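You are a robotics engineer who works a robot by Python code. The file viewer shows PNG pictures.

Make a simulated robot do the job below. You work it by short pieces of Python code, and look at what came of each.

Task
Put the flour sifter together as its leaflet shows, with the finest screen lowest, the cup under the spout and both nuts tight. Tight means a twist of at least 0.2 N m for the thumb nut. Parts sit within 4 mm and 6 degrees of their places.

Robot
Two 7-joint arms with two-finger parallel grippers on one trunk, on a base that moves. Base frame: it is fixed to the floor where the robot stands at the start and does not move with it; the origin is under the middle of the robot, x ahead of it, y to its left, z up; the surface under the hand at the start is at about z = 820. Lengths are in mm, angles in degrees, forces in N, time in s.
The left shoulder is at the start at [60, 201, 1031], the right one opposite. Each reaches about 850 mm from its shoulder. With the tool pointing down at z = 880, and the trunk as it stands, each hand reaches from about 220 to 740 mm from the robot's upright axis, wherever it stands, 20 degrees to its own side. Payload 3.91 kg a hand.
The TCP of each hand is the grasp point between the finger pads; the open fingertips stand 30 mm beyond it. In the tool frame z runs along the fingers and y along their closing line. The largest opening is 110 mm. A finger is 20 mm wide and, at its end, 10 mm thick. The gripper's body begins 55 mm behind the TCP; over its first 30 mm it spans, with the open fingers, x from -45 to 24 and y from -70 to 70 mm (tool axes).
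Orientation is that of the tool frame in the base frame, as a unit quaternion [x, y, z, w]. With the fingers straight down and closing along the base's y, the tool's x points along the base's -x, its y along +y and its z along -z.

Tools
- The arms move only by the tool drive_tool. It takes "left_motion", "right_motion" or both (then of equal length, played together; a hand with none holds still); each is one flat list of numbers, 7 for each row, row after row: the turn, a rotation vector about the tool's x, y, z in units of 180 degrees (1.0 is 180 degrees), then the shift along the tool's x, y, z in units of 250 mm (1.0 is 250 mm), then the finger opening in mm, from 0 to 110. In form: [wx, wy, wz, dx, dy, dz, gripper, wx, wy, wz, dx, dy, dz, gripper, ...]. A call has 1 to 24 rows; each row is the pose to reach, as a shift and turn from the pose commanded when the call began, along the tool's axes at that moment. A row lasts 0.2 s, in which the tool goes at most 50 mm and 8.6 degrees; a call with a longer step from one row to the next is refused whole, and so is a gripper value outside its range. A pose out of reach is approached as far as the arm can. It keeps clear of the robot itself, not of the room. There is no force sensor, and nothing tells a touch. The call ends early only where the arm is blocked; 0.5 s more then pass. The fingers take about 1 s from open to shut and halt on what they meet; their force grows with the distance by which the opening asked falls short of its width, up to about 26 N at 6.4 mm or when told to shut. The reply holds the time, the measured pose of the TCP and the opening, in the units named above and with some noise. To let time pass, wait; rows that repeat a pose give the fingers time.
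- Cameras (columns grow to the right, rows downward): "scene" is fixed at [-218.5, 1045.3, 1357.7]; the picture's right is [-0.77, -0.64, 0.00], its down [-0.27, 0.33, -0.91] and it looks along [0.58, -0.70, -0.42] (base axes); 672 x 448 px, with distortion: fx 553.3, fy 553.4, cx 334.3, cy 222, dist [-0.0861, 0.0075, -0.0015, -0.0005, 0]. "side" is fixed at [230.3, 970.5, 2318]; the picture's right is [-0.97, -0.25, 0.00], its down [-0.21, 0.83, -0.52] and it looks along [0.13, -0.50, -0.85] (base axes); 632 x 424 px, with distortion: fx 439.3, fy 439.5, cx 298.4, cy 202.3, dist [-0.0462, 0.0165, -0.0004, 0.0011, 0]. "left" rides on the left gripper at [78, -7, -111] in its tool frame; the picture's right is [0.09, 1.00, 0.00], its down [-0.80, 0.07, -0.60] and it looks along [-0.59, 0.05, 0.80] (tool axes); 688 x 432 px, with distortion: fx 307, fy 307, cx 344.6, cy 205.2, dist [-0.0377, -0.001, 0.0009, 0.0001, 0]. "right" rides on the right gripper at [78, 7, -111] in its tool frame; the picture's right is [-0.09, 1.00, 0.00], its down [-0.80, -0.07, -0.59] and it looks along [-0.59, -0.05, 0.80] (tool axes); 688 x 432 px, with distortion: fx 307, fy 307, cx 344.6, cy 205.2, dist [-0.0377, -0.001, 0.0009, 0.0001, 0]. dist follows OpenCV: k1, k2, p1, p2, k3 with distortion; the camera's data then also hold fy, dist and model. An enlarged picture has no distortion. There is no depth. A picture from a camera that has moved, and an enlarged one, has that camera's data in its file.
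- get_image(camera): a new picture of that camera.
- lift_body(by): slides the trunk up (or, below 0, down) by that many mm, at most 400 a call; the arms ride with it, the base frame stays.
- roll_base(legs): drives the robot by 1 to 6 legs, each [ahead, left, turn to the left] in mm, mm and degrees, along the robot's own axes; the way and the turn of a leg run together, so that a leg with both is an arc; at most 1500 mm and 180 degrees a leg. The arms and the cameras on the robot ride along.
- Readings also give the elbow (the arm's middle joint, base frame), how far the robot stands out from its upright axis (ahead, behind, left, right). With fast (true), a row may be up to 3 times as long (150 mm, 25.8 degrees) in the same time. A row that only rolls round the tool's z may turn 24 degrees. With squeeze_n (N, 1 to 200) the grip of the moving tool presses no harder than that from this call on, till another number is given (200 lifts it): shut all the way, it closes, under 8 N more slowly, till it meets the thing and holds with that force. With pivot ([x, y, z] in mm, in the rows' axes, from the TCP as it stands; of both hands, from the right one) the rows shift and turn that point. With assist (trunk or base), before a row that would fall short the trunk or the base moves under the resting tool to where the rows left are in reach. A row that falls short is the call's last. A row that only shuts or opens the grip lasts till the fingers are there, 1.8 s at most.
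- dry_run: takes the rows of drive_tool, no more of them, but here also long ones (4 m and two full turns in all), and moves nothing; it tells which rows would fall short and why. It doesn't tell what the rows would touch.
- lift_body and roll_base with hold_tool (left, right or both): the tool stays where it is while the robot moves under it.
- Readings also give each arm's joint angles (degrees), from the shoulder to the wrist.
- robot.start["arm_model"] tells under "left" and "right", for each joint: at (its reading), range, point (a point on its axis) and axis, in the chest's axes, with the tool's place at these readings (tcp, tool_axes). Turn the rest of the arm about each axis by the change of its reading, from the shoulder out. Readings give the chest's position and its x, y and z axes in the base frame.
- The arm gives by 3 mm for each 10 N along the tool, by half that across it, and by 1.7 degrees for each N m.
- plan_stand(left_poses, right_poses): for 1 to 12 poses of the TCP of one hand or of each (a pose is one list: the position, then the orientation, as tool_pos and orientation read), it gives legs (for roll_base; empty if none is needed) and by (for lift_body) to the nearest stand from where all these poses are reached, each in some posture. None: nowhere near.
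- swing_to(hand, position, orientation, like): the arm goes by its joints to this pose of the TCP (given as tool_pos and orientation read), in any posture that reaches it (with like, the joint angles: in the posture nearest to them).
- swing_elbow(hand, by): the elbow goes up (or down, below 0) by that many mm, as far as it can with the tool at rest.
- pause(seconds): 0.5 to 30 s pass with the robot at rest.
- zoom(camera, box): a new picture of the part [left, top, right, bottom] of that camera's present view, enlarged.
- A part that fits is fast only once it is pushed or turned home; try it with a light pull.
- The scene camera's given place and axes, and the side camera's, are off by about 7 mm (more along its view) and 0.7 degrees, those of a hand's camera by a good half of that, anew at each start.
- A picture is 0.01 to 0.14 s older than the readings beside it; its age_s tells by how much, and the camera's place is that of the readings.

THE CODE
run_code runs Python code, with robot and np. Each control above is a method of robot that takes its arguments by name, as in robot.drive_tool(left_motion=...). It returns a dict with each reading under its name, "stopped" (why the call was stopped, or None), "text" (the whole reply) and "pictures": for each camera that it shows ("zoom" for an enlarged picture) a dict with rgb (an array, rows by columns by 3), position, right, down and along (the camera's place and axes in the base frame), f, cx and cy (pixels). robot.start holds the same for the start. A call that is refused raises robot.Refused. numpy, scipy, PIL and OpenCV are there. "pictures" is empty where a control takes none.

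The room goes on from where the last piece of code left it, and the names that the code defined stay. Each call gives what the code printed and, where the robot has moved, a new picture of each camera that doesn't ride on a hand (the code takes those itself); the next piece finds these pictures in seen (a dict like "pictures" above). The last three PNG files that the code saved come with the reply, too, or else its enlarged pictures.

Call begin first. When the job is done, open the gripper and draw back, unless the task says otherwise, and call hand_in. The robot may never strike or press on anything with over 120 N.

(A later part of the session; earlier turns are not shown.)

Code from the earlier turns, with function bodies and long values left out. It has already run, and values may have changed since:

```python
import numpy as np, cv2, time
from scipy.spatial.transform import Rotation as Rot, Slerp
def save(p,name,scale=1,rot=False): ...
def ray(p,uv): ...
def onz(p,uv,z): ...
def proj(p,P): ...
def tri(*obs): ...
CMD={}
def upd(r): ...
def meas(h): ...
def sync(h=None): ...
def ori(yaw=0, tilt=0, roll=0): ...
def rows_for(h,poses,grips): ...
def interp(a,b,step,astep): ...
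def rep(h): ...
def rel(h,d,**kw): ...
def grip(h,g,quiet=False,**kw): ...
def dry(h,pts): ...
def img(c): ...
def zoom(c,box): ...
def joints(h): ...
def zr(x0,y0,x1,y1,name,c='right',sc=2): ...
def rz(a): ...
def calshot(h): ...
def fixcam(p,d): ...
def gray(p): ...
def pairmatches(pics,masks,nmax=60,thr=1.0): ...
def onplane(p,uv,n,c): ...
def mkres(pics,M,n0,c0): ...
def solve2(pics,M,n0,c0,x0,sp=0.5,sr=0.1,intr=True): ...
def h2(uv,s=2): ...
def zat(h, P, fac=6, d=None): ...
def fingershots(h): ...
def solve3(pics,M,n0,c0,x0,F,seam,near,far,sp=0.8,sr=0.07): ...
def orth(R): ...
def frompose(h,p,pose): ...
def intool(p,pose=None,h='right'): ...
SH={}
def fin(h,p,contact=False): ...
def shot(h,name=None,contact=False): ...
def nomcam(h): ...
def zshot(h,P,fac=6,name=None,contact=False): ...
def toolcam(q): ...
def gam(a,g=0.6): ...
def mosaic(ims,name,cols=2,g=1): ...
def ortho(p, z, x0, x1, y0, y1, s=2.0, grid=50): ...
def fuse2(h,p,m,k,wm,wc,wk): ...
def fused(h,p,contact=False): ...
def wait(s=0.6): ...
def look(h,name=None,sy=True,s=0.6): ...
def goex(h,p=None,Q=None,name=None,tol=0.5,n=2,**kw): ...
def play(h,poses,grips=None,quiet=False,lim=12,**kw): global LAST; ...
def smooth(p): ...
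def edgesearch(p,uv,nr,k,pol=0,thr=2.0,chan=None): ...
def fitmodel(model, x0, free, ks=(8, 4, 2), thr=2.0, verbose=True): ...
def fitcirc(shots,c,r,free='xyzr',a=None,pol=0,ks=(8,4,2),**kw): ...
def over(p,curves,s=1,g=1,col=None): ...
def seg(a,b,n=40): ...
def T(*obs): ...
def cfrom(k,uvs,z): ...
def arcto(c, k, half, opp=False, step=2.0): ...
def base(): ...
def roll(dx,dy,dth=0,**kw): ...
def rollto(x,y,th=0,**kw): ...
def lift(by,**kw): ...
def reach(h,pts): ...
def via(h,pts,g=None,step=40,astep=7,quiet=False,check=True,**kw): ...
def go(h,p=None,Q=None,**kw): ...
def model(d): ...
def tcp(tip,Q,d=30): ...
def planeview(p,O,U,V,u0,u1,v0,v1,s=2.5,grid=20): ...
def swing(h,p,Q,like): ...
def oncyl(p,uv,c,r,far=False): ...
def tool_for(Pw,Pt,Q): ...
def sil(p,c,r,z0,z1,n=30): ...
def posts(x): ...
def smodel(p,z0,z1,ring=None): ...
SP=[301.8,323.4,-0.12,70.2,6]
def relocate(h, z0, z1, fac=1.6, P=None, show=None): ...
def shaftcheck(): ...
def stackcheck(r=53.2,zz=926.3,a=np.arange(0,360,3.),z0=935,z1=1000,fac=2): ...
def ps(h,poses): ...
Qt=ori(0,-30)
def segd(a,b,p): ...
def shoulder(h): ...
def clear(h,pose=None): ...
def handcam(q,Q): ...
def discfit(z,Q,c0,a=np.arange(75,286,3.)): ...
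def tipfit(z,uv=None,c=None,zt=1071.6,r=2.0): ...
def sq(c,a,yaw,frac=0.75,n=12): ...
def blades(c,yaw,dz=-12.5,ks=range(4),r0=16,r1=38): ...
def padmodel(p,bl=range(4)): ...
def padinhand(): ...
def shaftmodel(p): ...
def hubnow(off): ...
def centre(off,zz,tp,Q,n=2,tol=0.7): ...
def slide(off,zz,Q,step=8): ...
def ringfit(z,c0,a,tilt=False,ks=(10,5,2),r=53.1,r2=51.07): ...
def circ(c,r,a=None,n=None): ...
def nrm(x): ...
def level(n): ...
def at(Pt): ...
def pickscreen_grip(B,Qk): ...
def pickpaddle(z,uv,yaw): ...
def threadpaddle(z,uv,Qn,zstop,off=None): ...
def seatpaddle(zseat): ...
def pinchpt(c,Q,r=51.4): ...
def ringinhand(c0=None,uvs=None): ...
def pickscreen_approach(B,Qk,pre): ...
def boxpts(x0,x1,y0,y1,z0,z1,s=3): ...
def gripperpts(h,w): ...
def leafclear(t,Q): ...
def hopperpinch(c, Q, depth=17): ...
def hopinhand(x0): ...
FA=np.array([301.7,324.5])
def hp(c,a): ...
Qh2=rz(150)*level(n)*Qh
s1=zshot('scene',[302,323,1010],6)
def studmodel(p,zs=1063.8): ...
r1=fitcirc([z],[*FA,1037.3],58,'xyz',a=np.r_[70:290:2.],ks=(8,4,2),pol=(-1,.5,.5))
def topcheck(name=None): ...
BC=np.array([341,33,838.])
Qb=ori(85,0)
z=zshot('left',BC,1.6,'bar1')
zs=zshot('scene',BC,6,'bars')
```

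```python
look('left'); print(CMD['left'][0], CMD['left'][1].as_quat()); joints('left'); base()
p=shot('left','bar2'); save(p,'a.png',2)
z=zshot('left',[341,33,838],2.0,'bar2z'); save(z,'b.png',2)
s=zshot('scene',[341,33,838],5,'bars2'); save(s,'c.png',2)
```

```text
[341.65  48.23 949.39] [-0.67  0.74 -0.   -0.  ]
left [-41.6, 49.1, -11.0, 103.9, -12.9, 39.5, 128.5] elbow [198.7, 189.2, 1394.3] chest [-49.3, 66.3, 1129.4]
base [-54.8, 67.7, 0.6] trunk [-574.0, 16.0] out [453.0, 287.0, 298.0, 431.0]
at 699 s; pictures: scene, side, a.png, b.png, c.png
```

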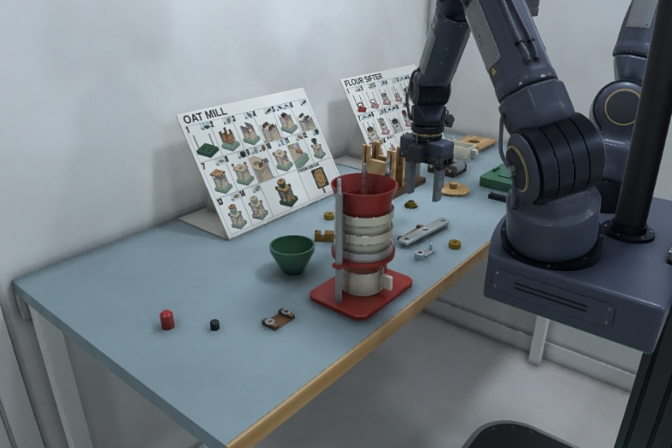

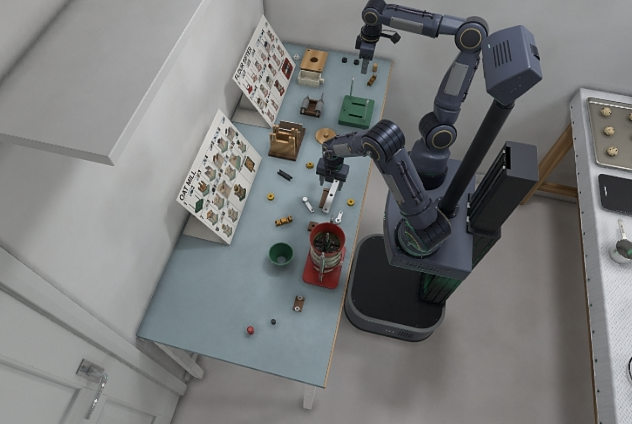

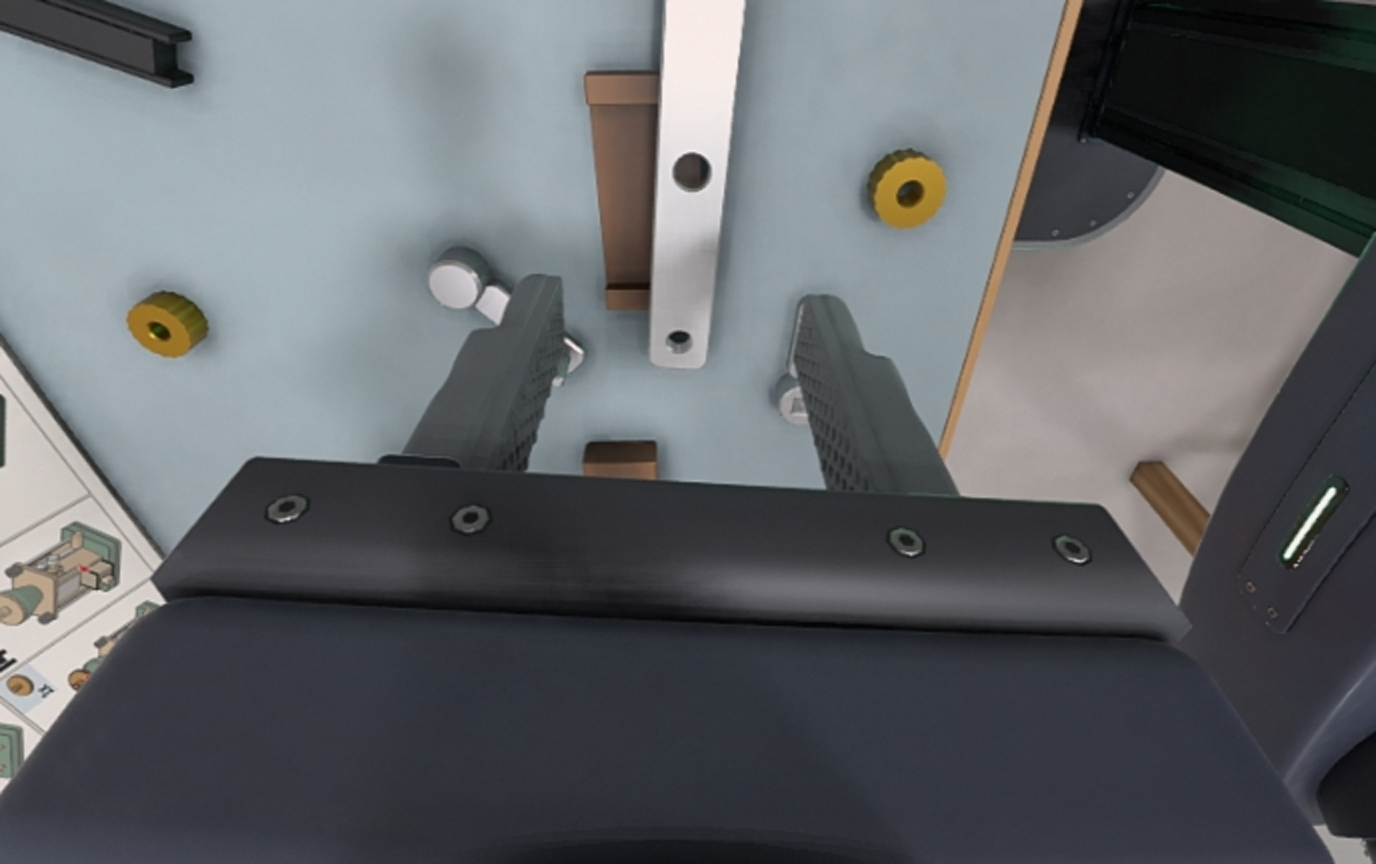

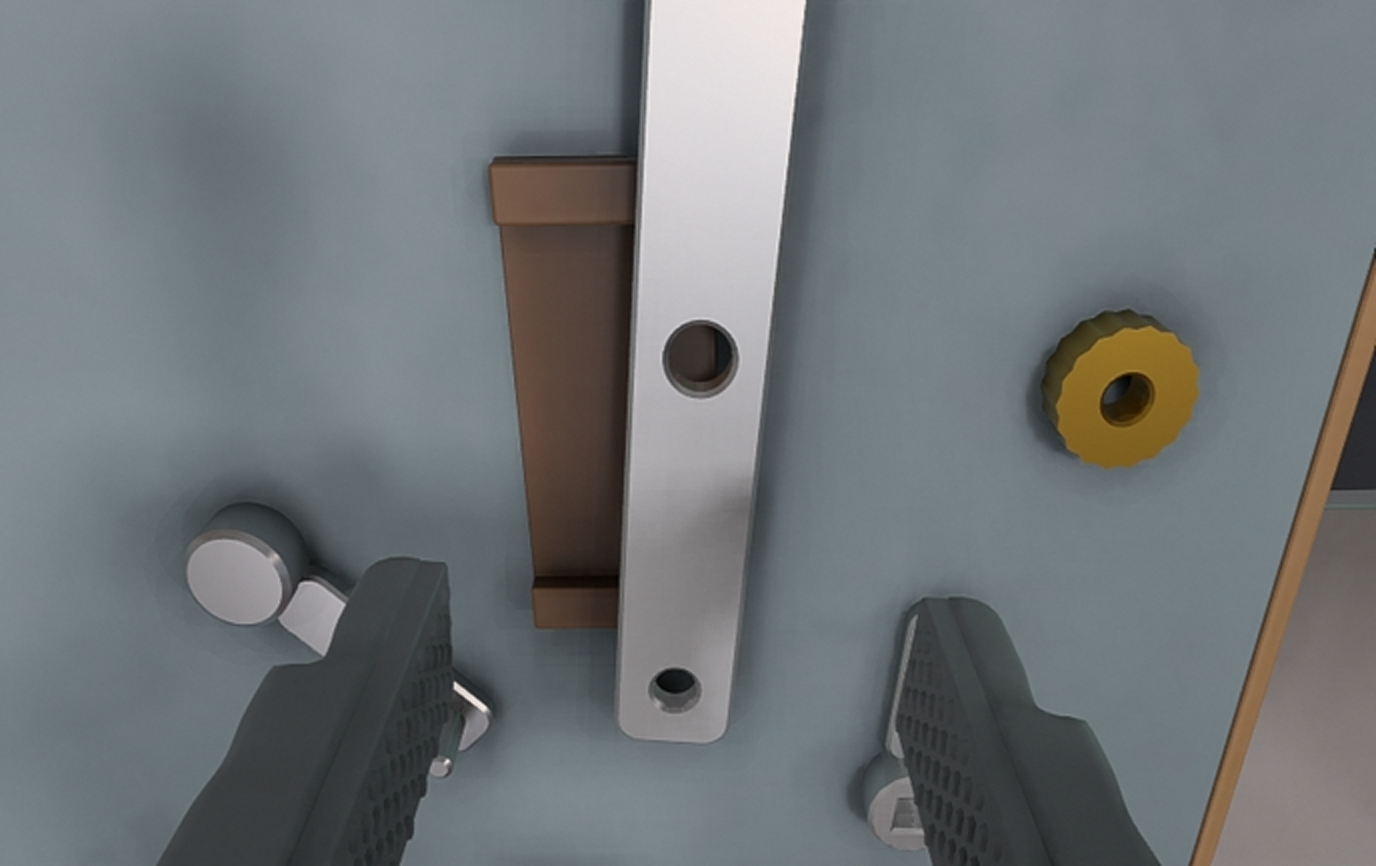

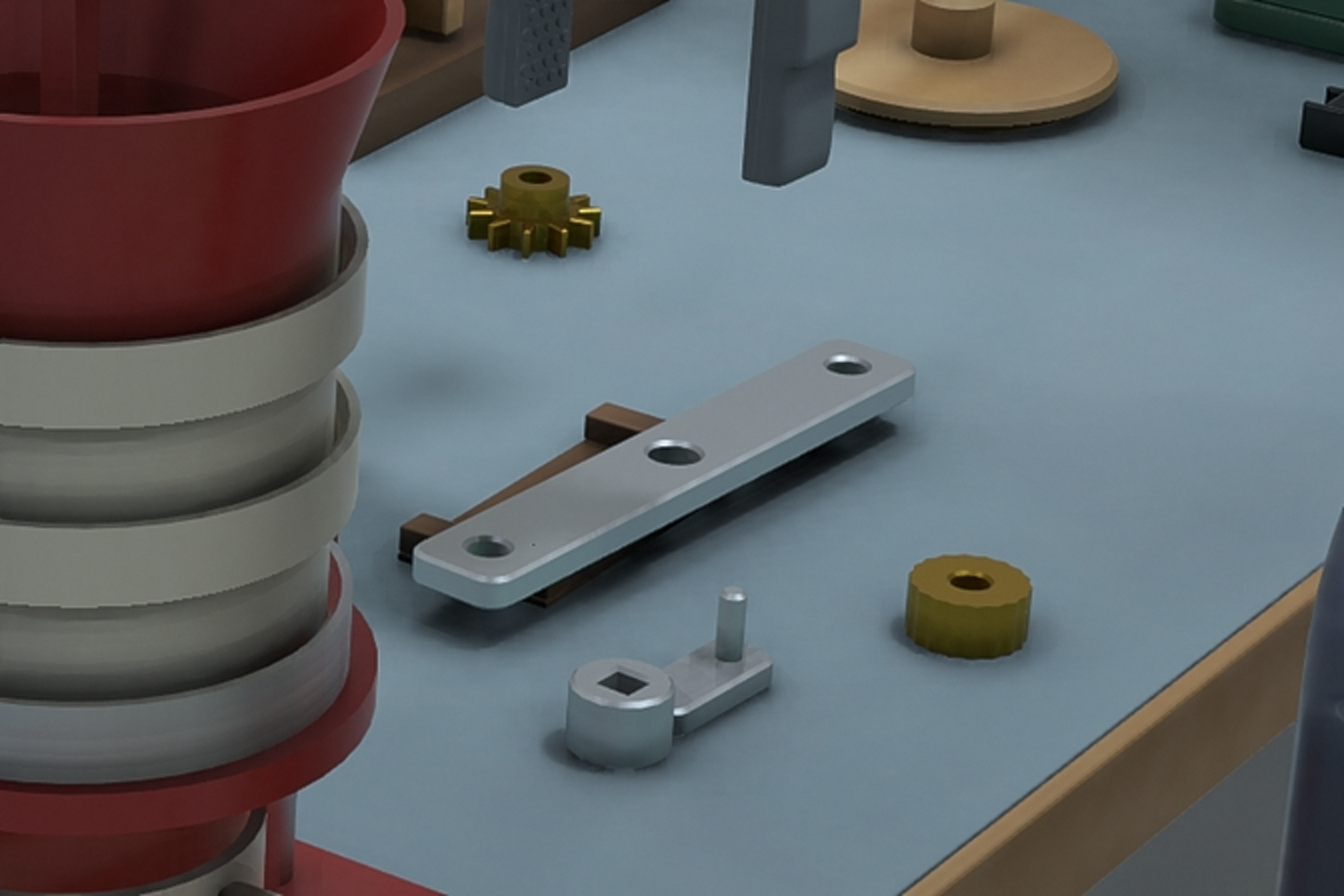

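```python
zl=SH['bar2z']; zs=SH['bars2']
c0=T((zl,(350.5,179.5)),(zs,(337.5,226.5))); c1=T((zl,(337.5,345)),(zs,(244,273)))
print(c0,c1)
def barpts(x):
    c=np.array(x[:3]);R=rz(x[3]);return c,R
def barcurves(x):
    c,R=barpts(x);w,L,rc,re,s=x[4:9]
    e=[circ(c,rc),circ(c+R.apply([0,s,0]),re),circ(c+R.apply([0,-s,0]),re)]
    e+=[seg(c+R.apply([w,-L+6,0]),c+R.apply([w,L-6,0])),seg(c+R.apply([-w,-L+6,0]),c+R.apply([-w,L-6,0])),seg(c+R.apply([-w+5,L,0]),c+R.apply([w-5,L,0]),10),seg(c+R.apply([-w+5,-L,0]),c+R.apply([w-5,-L,0]),10)]
    return e
c0=np.array(c0[0] if isinstance(c0,tuple) else c0); c1=np.array(c1[0] if isinstance(c1,tuple) else c1)
d=c1-c0; print(np.linalg.norm(d), np.degrees(np.arctan2(-d[0],d[1])))
x0=[*c0,np.degrees(np.arctan2(-d[0],d[1])),12,83,6.5,5.2,70]
x=fitmodel(lambda x:[(p,c,0) for p in (zl,) for c in barcurves(x)],x0,[0,1,3,4,5,6,7,8],ks=(6,3,2))
print(x)
mosaic([over(zl,barcurves(x),2),over(zs,barcurves(x),2)],'a.png',cols=1)
```

```text
(array([338.24,  33.64, 837.06]), [0.4, 0.4]) (array([344.56, 103.27, 837.02]), [0.5, 0.5])
69.91563496239438 -5.18545835945392
fit [338.14  33.48 837.06  -5.09  12.03  82.65   6.94   5.66  69.85] inl 300 / 460 med 0.07
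[338.14  33.48 837.06  -5.09  12.03  82.65   6.94   5.66  69.85]
at 699 s; pictures: a.png
```

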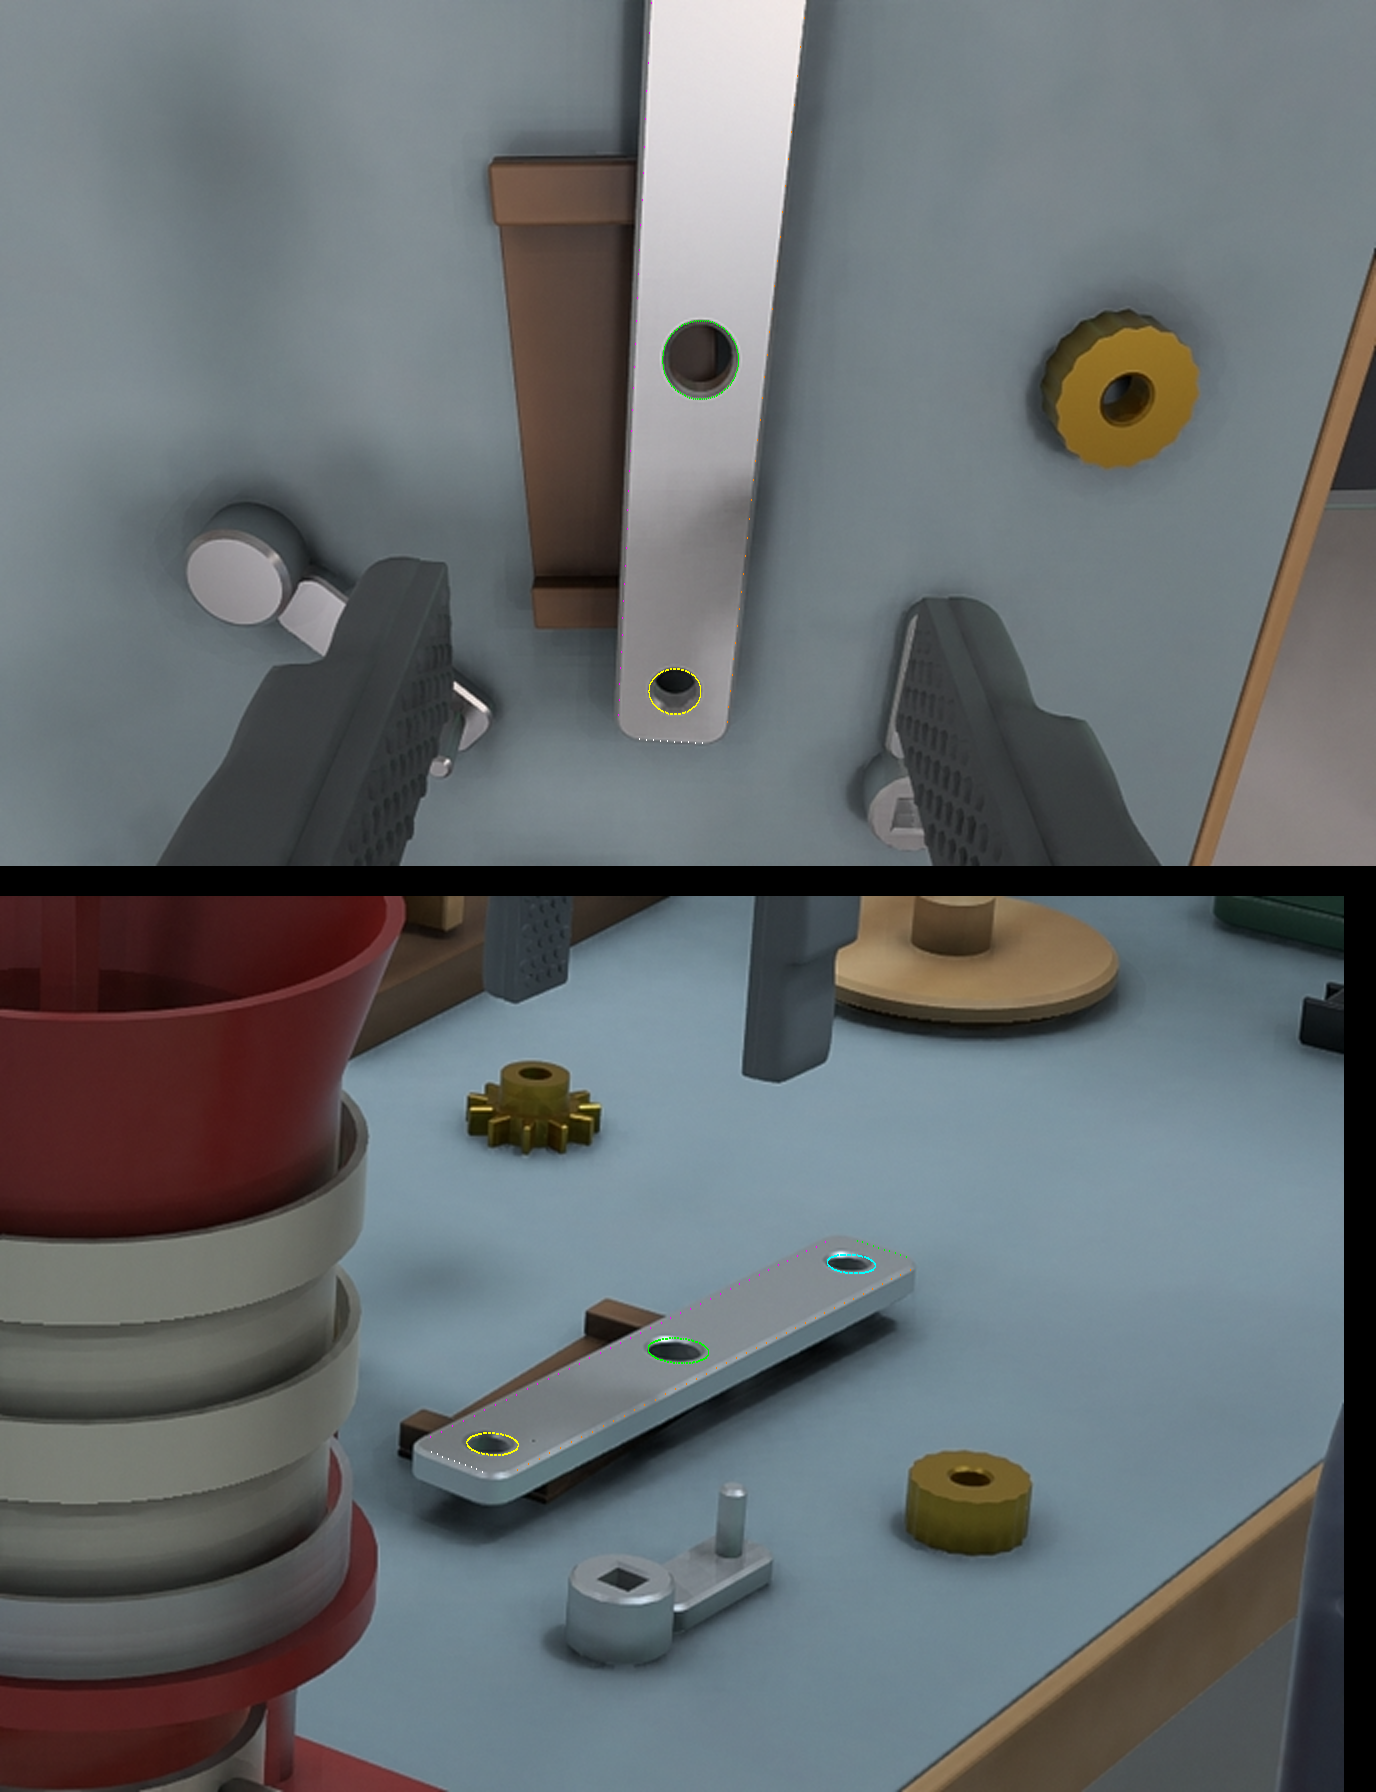

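```python
BAR=np.array(x)
for uv in [(247,80),(317,80),(249,111),(315,111),(267,289),(308,289),(268,313)]: print(uv,onz(zl,uv,829))
print('floor corner',onz(zl,(255,150),822))
Qb=ori(84.9,0)
Pg=np.r_[BAR[:2],0]+Qb.apply([8,0,0]); print(Pg)
via('left',[([Pg[0],Pg[1],885],Qb)],g=44); look('left')
z=zshot('left',[338,25,838],1.6,'bar3z')
x2=fitmodel(lambda x:[(z,c,0) for c in barcurves(x)],BAR,[0,1,2,3],ks=(8,4,2))
print(CMD['left'][0])
s=zshot('scene',[341,33,838],6,'bars3')
mosaic([over(z,barcurves(x2),2),over(s,barcurves(x2),2)],'a.png',cols=1)
```

```text
(247, 80) [373.3    2.02 829.  ]
(317, 80) [349.13   2.31 829.  ]
(249, 111) [373.67  11.7  829.  ]
(315, 111) [350.25  11.99 829.  ]
(267, 289) [373.55  79.96 829.  ]
(308, 289) [356.19  80.2  829.  ]
(268, 313) [374.14  91.22 829.  ]
floor corner [373.89  26.29 822.  ]
[337.43  25.52   0.  ]
left pos [338.4  26.3 886.9] err [0.97 0.78 1.9 ] rot err [ 0.23 -0.25 -0.17] w 44.1 t 699.6
fit [338.7   33.29 837.73  -4.97  12.03  82.65   6.94   5.66  69.85] inl 305 / 460 med 0.26
[337.8   25.46 886.11]
at 700 s; pictures: scene, side, a.png
```

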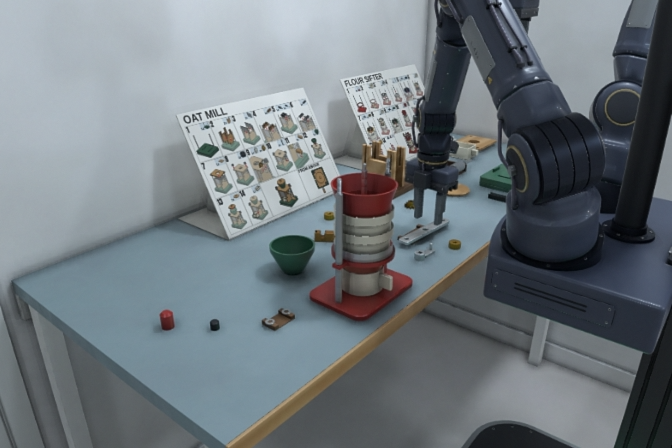

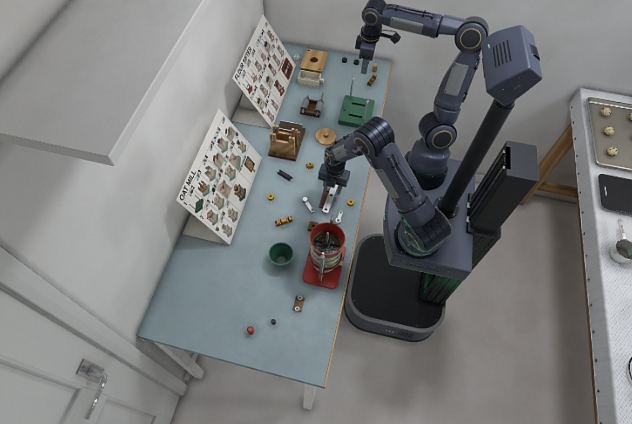

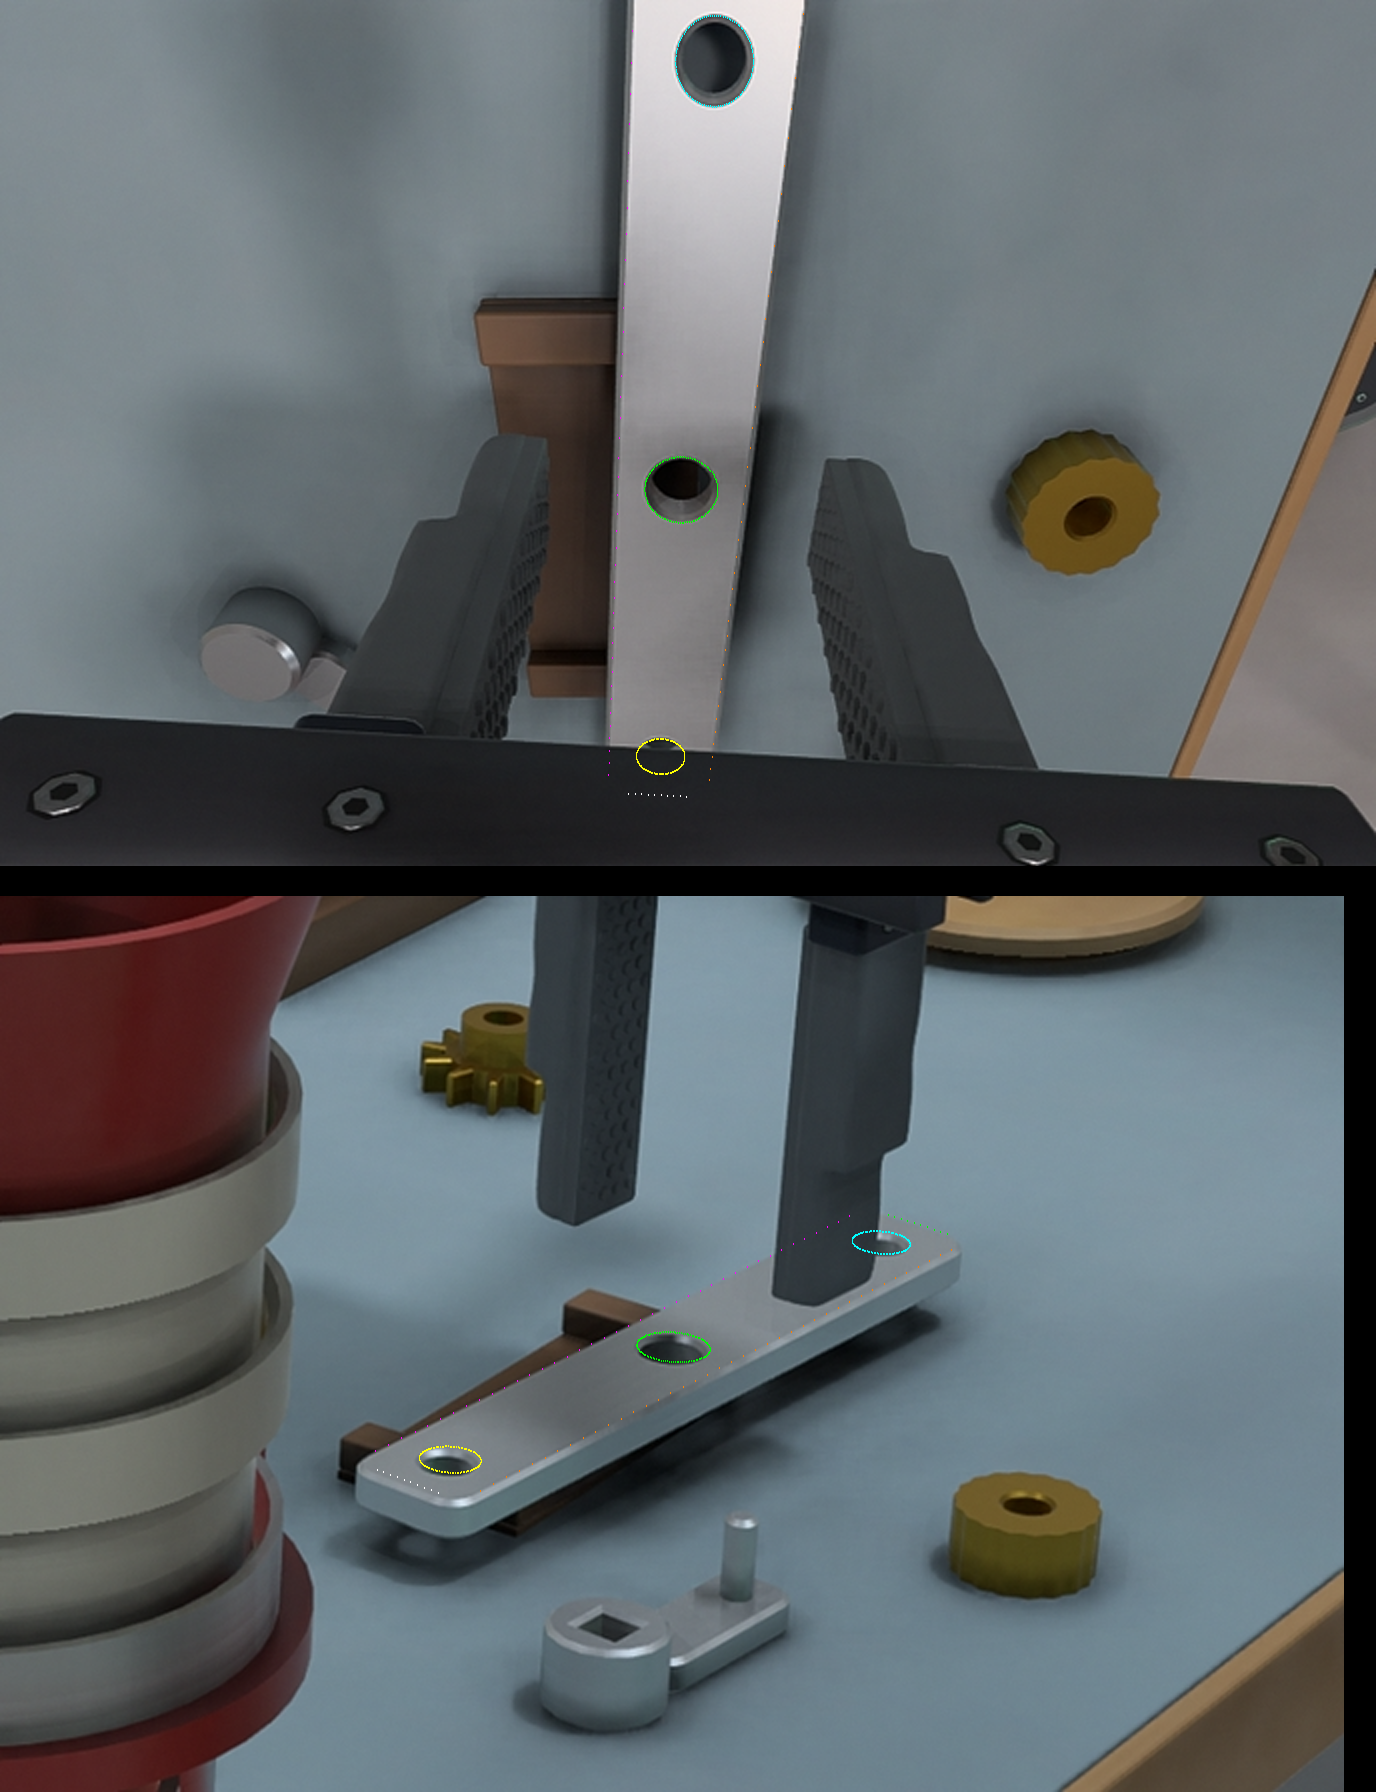

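```python
BAR=np.array(x2); Qb=ori(85.0,0)
Pg=np.r_[BAR[:2],0]+Qb.apply([6,0,0]); print(Pg)
go('left',[Pg[0],Pg[1],868],Qb,g=38,step=15); look('left'); print(CMD['left'][0])
go('left',[Pg[0],Pg[1],857],Qb,step=8); look('left'); print(CMD['left'][0])
grip('left',0,squeeze_n=20); look('left',sy=True)
z=zshot('left',at([25,0,22]),1.4,'bar4z')
x2=fitmodel(lambda x:[(z,c,0) for c in barcurves(x)],BAR,[0,1,2,3],ks=(8,4,2))
s=zshot('scene',[341,33,838],6,'bars4')
mosaic([over(z,barcurves(x2),2),over(s,barcurves(x2),2)],'a.png',cols=1)
```

```text
[338.18  27.31   0.  ]
left pos [338.6  27.5 866.3] err [ 0.42  0.19 -1.7 ] rot err [-0.07  0.25  0.38] w 38.2 t 701.2
[337.81  27.1  867.21]
left pos [337.8  29.1 858.1] err [-0.38  1.79  1.1 ] rot err [ 0.32 -0.18 -0.43] w 38.2 t 702.5
[336.88  28.49 858.38]
left pos [338.3  27.1 856.6] err [ 1.42 -1.39 -1.78] rot err [-0.03 -0.07 -0.14] w 25.5 t 704.3
fit [338.49  33.11 836.5   -5.13  12.03  82.65   6.94   5.66  69.85] inl 269 / 460 med 0.25
at 705 s; pictures: scene, side, a.png
```

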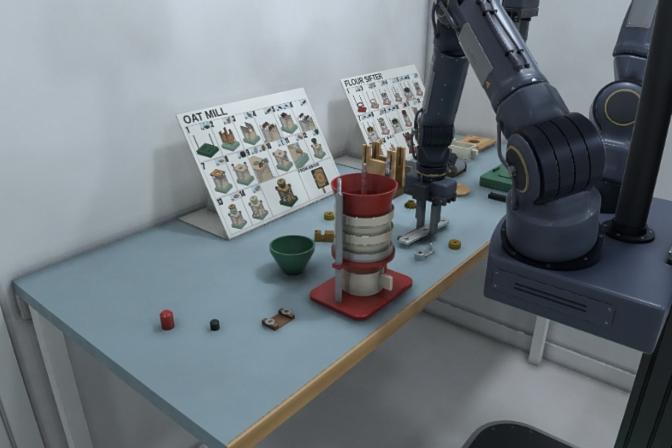

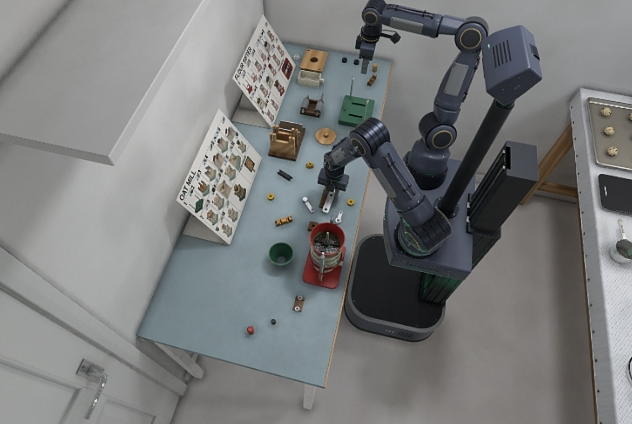

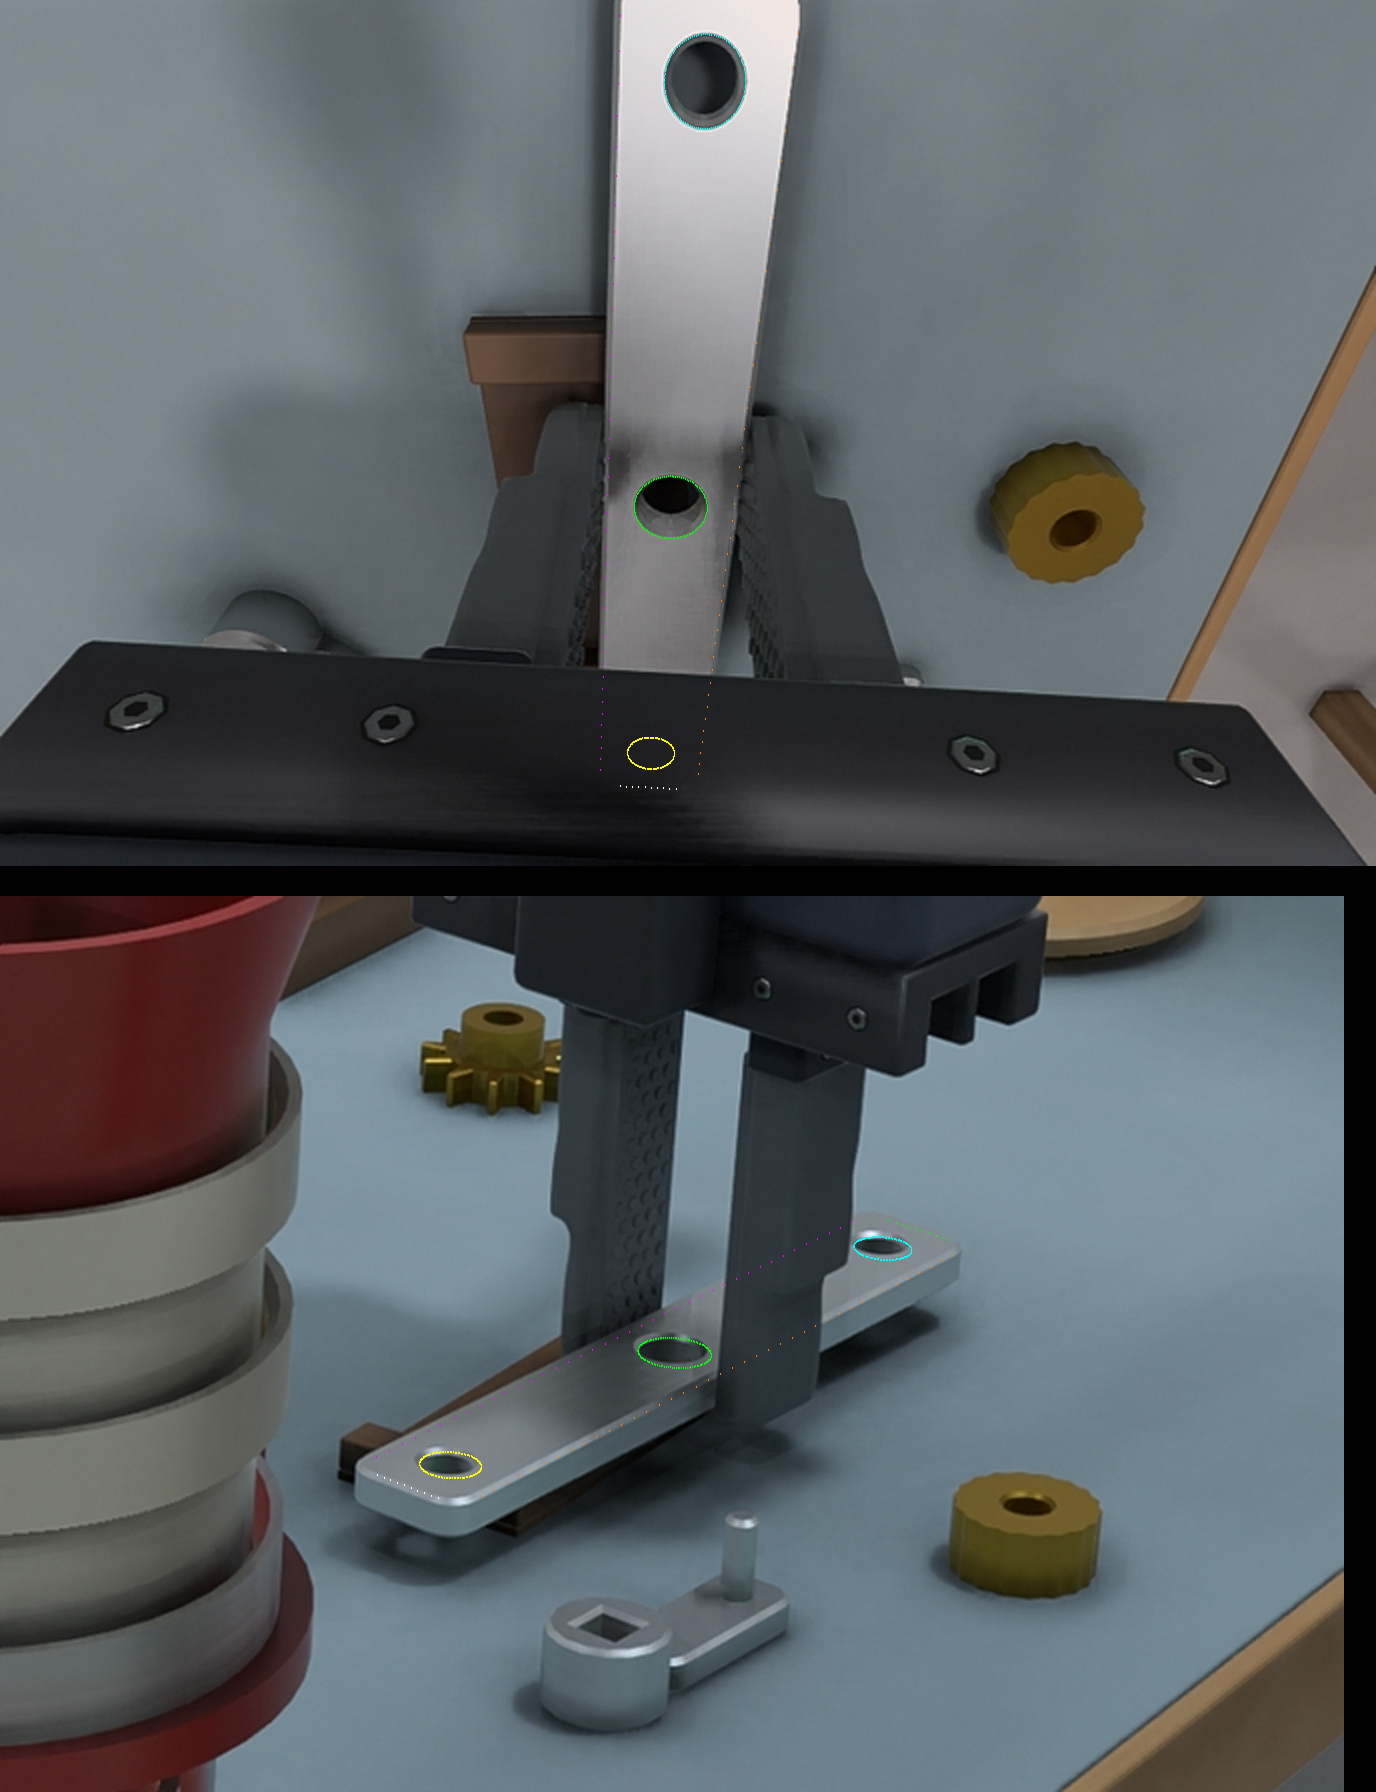

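```python
t,Q=CMD['left']
go('left',t+[0,0,25],Q,step=10); 
Q90=ori(89.9,0)
via('left',[([t[0],t[1],1135],Q),([330,200,1140],Q90),([330,317,1135],Q90)],step=30); look('left'); joints('left'); clear('left')
z=zshot('left',at([20,0,50]),1.3,'bar5z'); save(z,'a.png',2)
s=zshot('scene',[310,323,1070],4,'bars5'); save(s,'b.png',2)
```

```text
left pos [336.8  29.  882.3] err [-0.95  1.93  0.05] rot err [ 0.1  -0.03 -0.03] w 25.5 t 706.0
left pos [ 329.5  320.4 1134.4] err [-0.5  3.4 -0.6] rot err [ 0.08  0.24 -0.22] w 25.5 t 710.5
left [-26.5, 7.0, -23.4, 106.6, -18.6, 69.3, 99.4] elbow [40.4, 365.7, 1450.4] chest [-50.0, 66.4, 1130.3]
left arm clearance to posts 216 elbow [  40.4  365.7 1450.4]
at 711 s; pictures: scene, side, a.png, b.png
```

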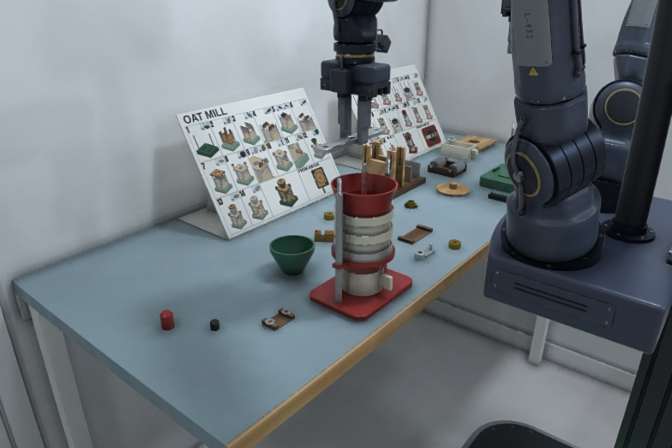

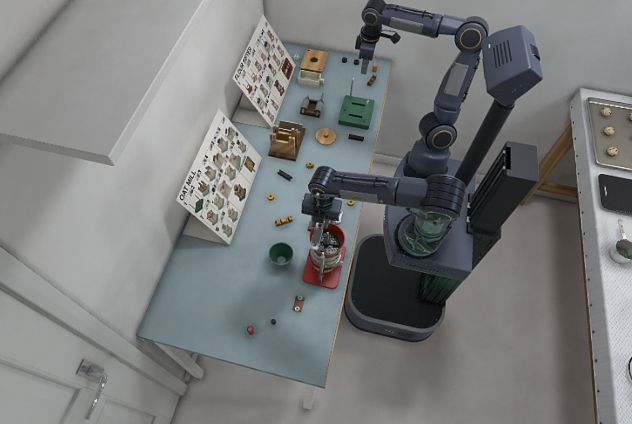

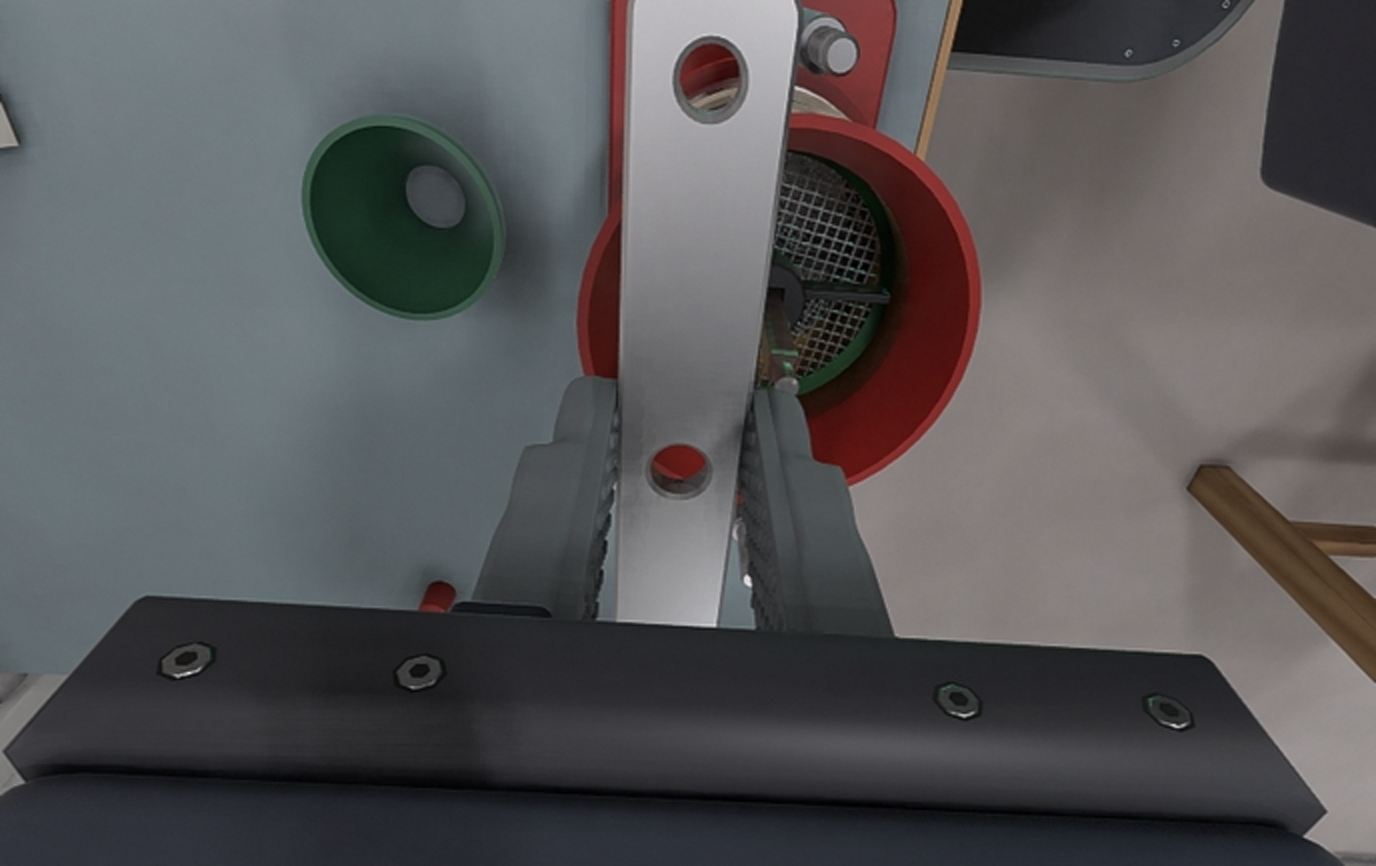

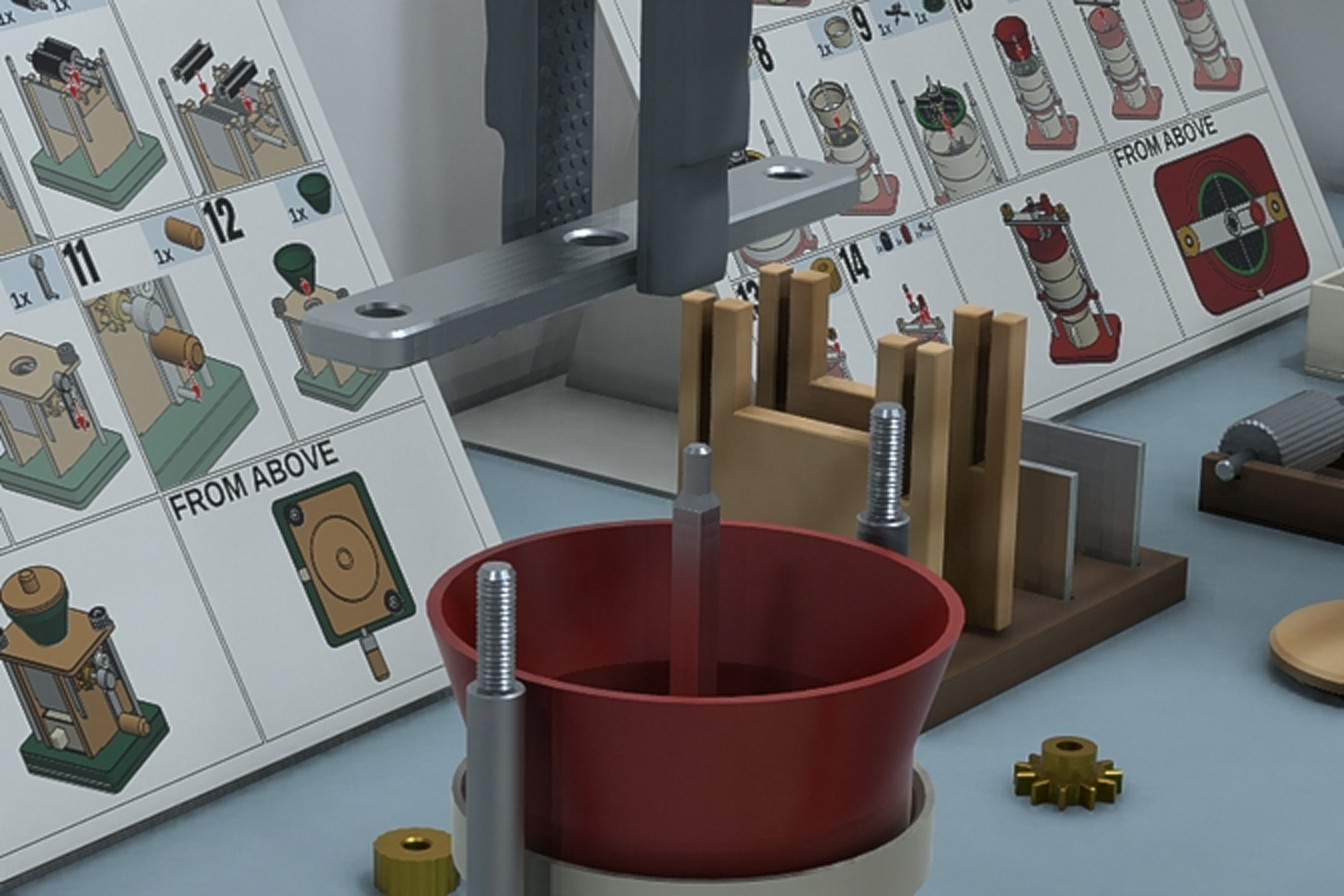

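```python
def bar6(x):
    c=np.array(x[:3]);R=rz(x[3])*Rot.from_euler('x',x[4],degrees=True) if 'Rot' in globals() else None
    return c,R
from scipy.spatial.transform import Rotation as Rot
def barc6(x,vis=True):
    c=np.array(x[:3]);R=rz(x[3])*Rot.from_euler('xy',[x[4],x[5]],degrees=True);w,L,rc,re,s=BAR[4:9]
    e=[circ([0,0,0],rc),circ([0,-s,0],re),seg([w,-L+6,0],[w,-20,0]),seg([-w,-L+6,0],[-w,-20,0])]
    if not vis: e+=[circ([0,s,0],re),seg([w,-20,0],[w,L-6,0]),seg([-w,-20,0],[-w,L-6,0])]
    return [c+R.apply(k) for k in e]
z=SH['bar5z']; t,Q=z['tool']
c=t+Q.apply([-6,0,20.5])
xb=fitmodel(lambda x:[(z,k,0) for k in barc6(x)],[*c,0,0,0],[0,1,2,3,4],ks=(8,4,2))
print('in hand',Q.inv().apply(np.array(xb[:3])-t))
sl=fitcirc([z],[301.8,253.2,1063.8],2.9,'xy',ks=(8,4,2)); tp=fitcirc([z],[303,324.5,1071.6],2,'xy',ks=(6,3,2))
print(sl,tp)
s=SH['bars5']
xs=fitmodel(lambda x:[(s,k,0) for k in [barc6(x,False)[i] for i in (0,1,4)]],xb,[1,2,4],ks=(8,4,2))
mosaic([over(z,barc6(xb)+[circ(sl[:3],2.9),circ(tp[:3],2),circ([301.8,393.6,1063.8],2.9)],2),over(s,barc6(xb,False)+[circ(sl[:3],2.9),circ(tp[:3],2),circ([301.8,393.6,1063.8],2.9)],2)],'a.png',cols=1)
```

```text
fit [ 329.69  325.46 1113.74   -0.03   -1.38    0.  ] inl 247 / 320 med 0.15
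in hand [-5.84 -0.2  20.46]
fit [ 301.37  254.01 1063.8     2.9 ] inl 120 / 120 med 0.17
fit [ 302.13  323.52 1071.6     2.  ] inl 75 / 120 med 0.28
[ 301.37  254.01 1063.8     2.9 ] [ 302.13  323.52 1071.6     2.  ]
fit [ 329.69  325.1  1112.42   -0.03    0.2     0.  ] inl 167 / 360 med 0.43
at 711 s; pictures: a.png
```

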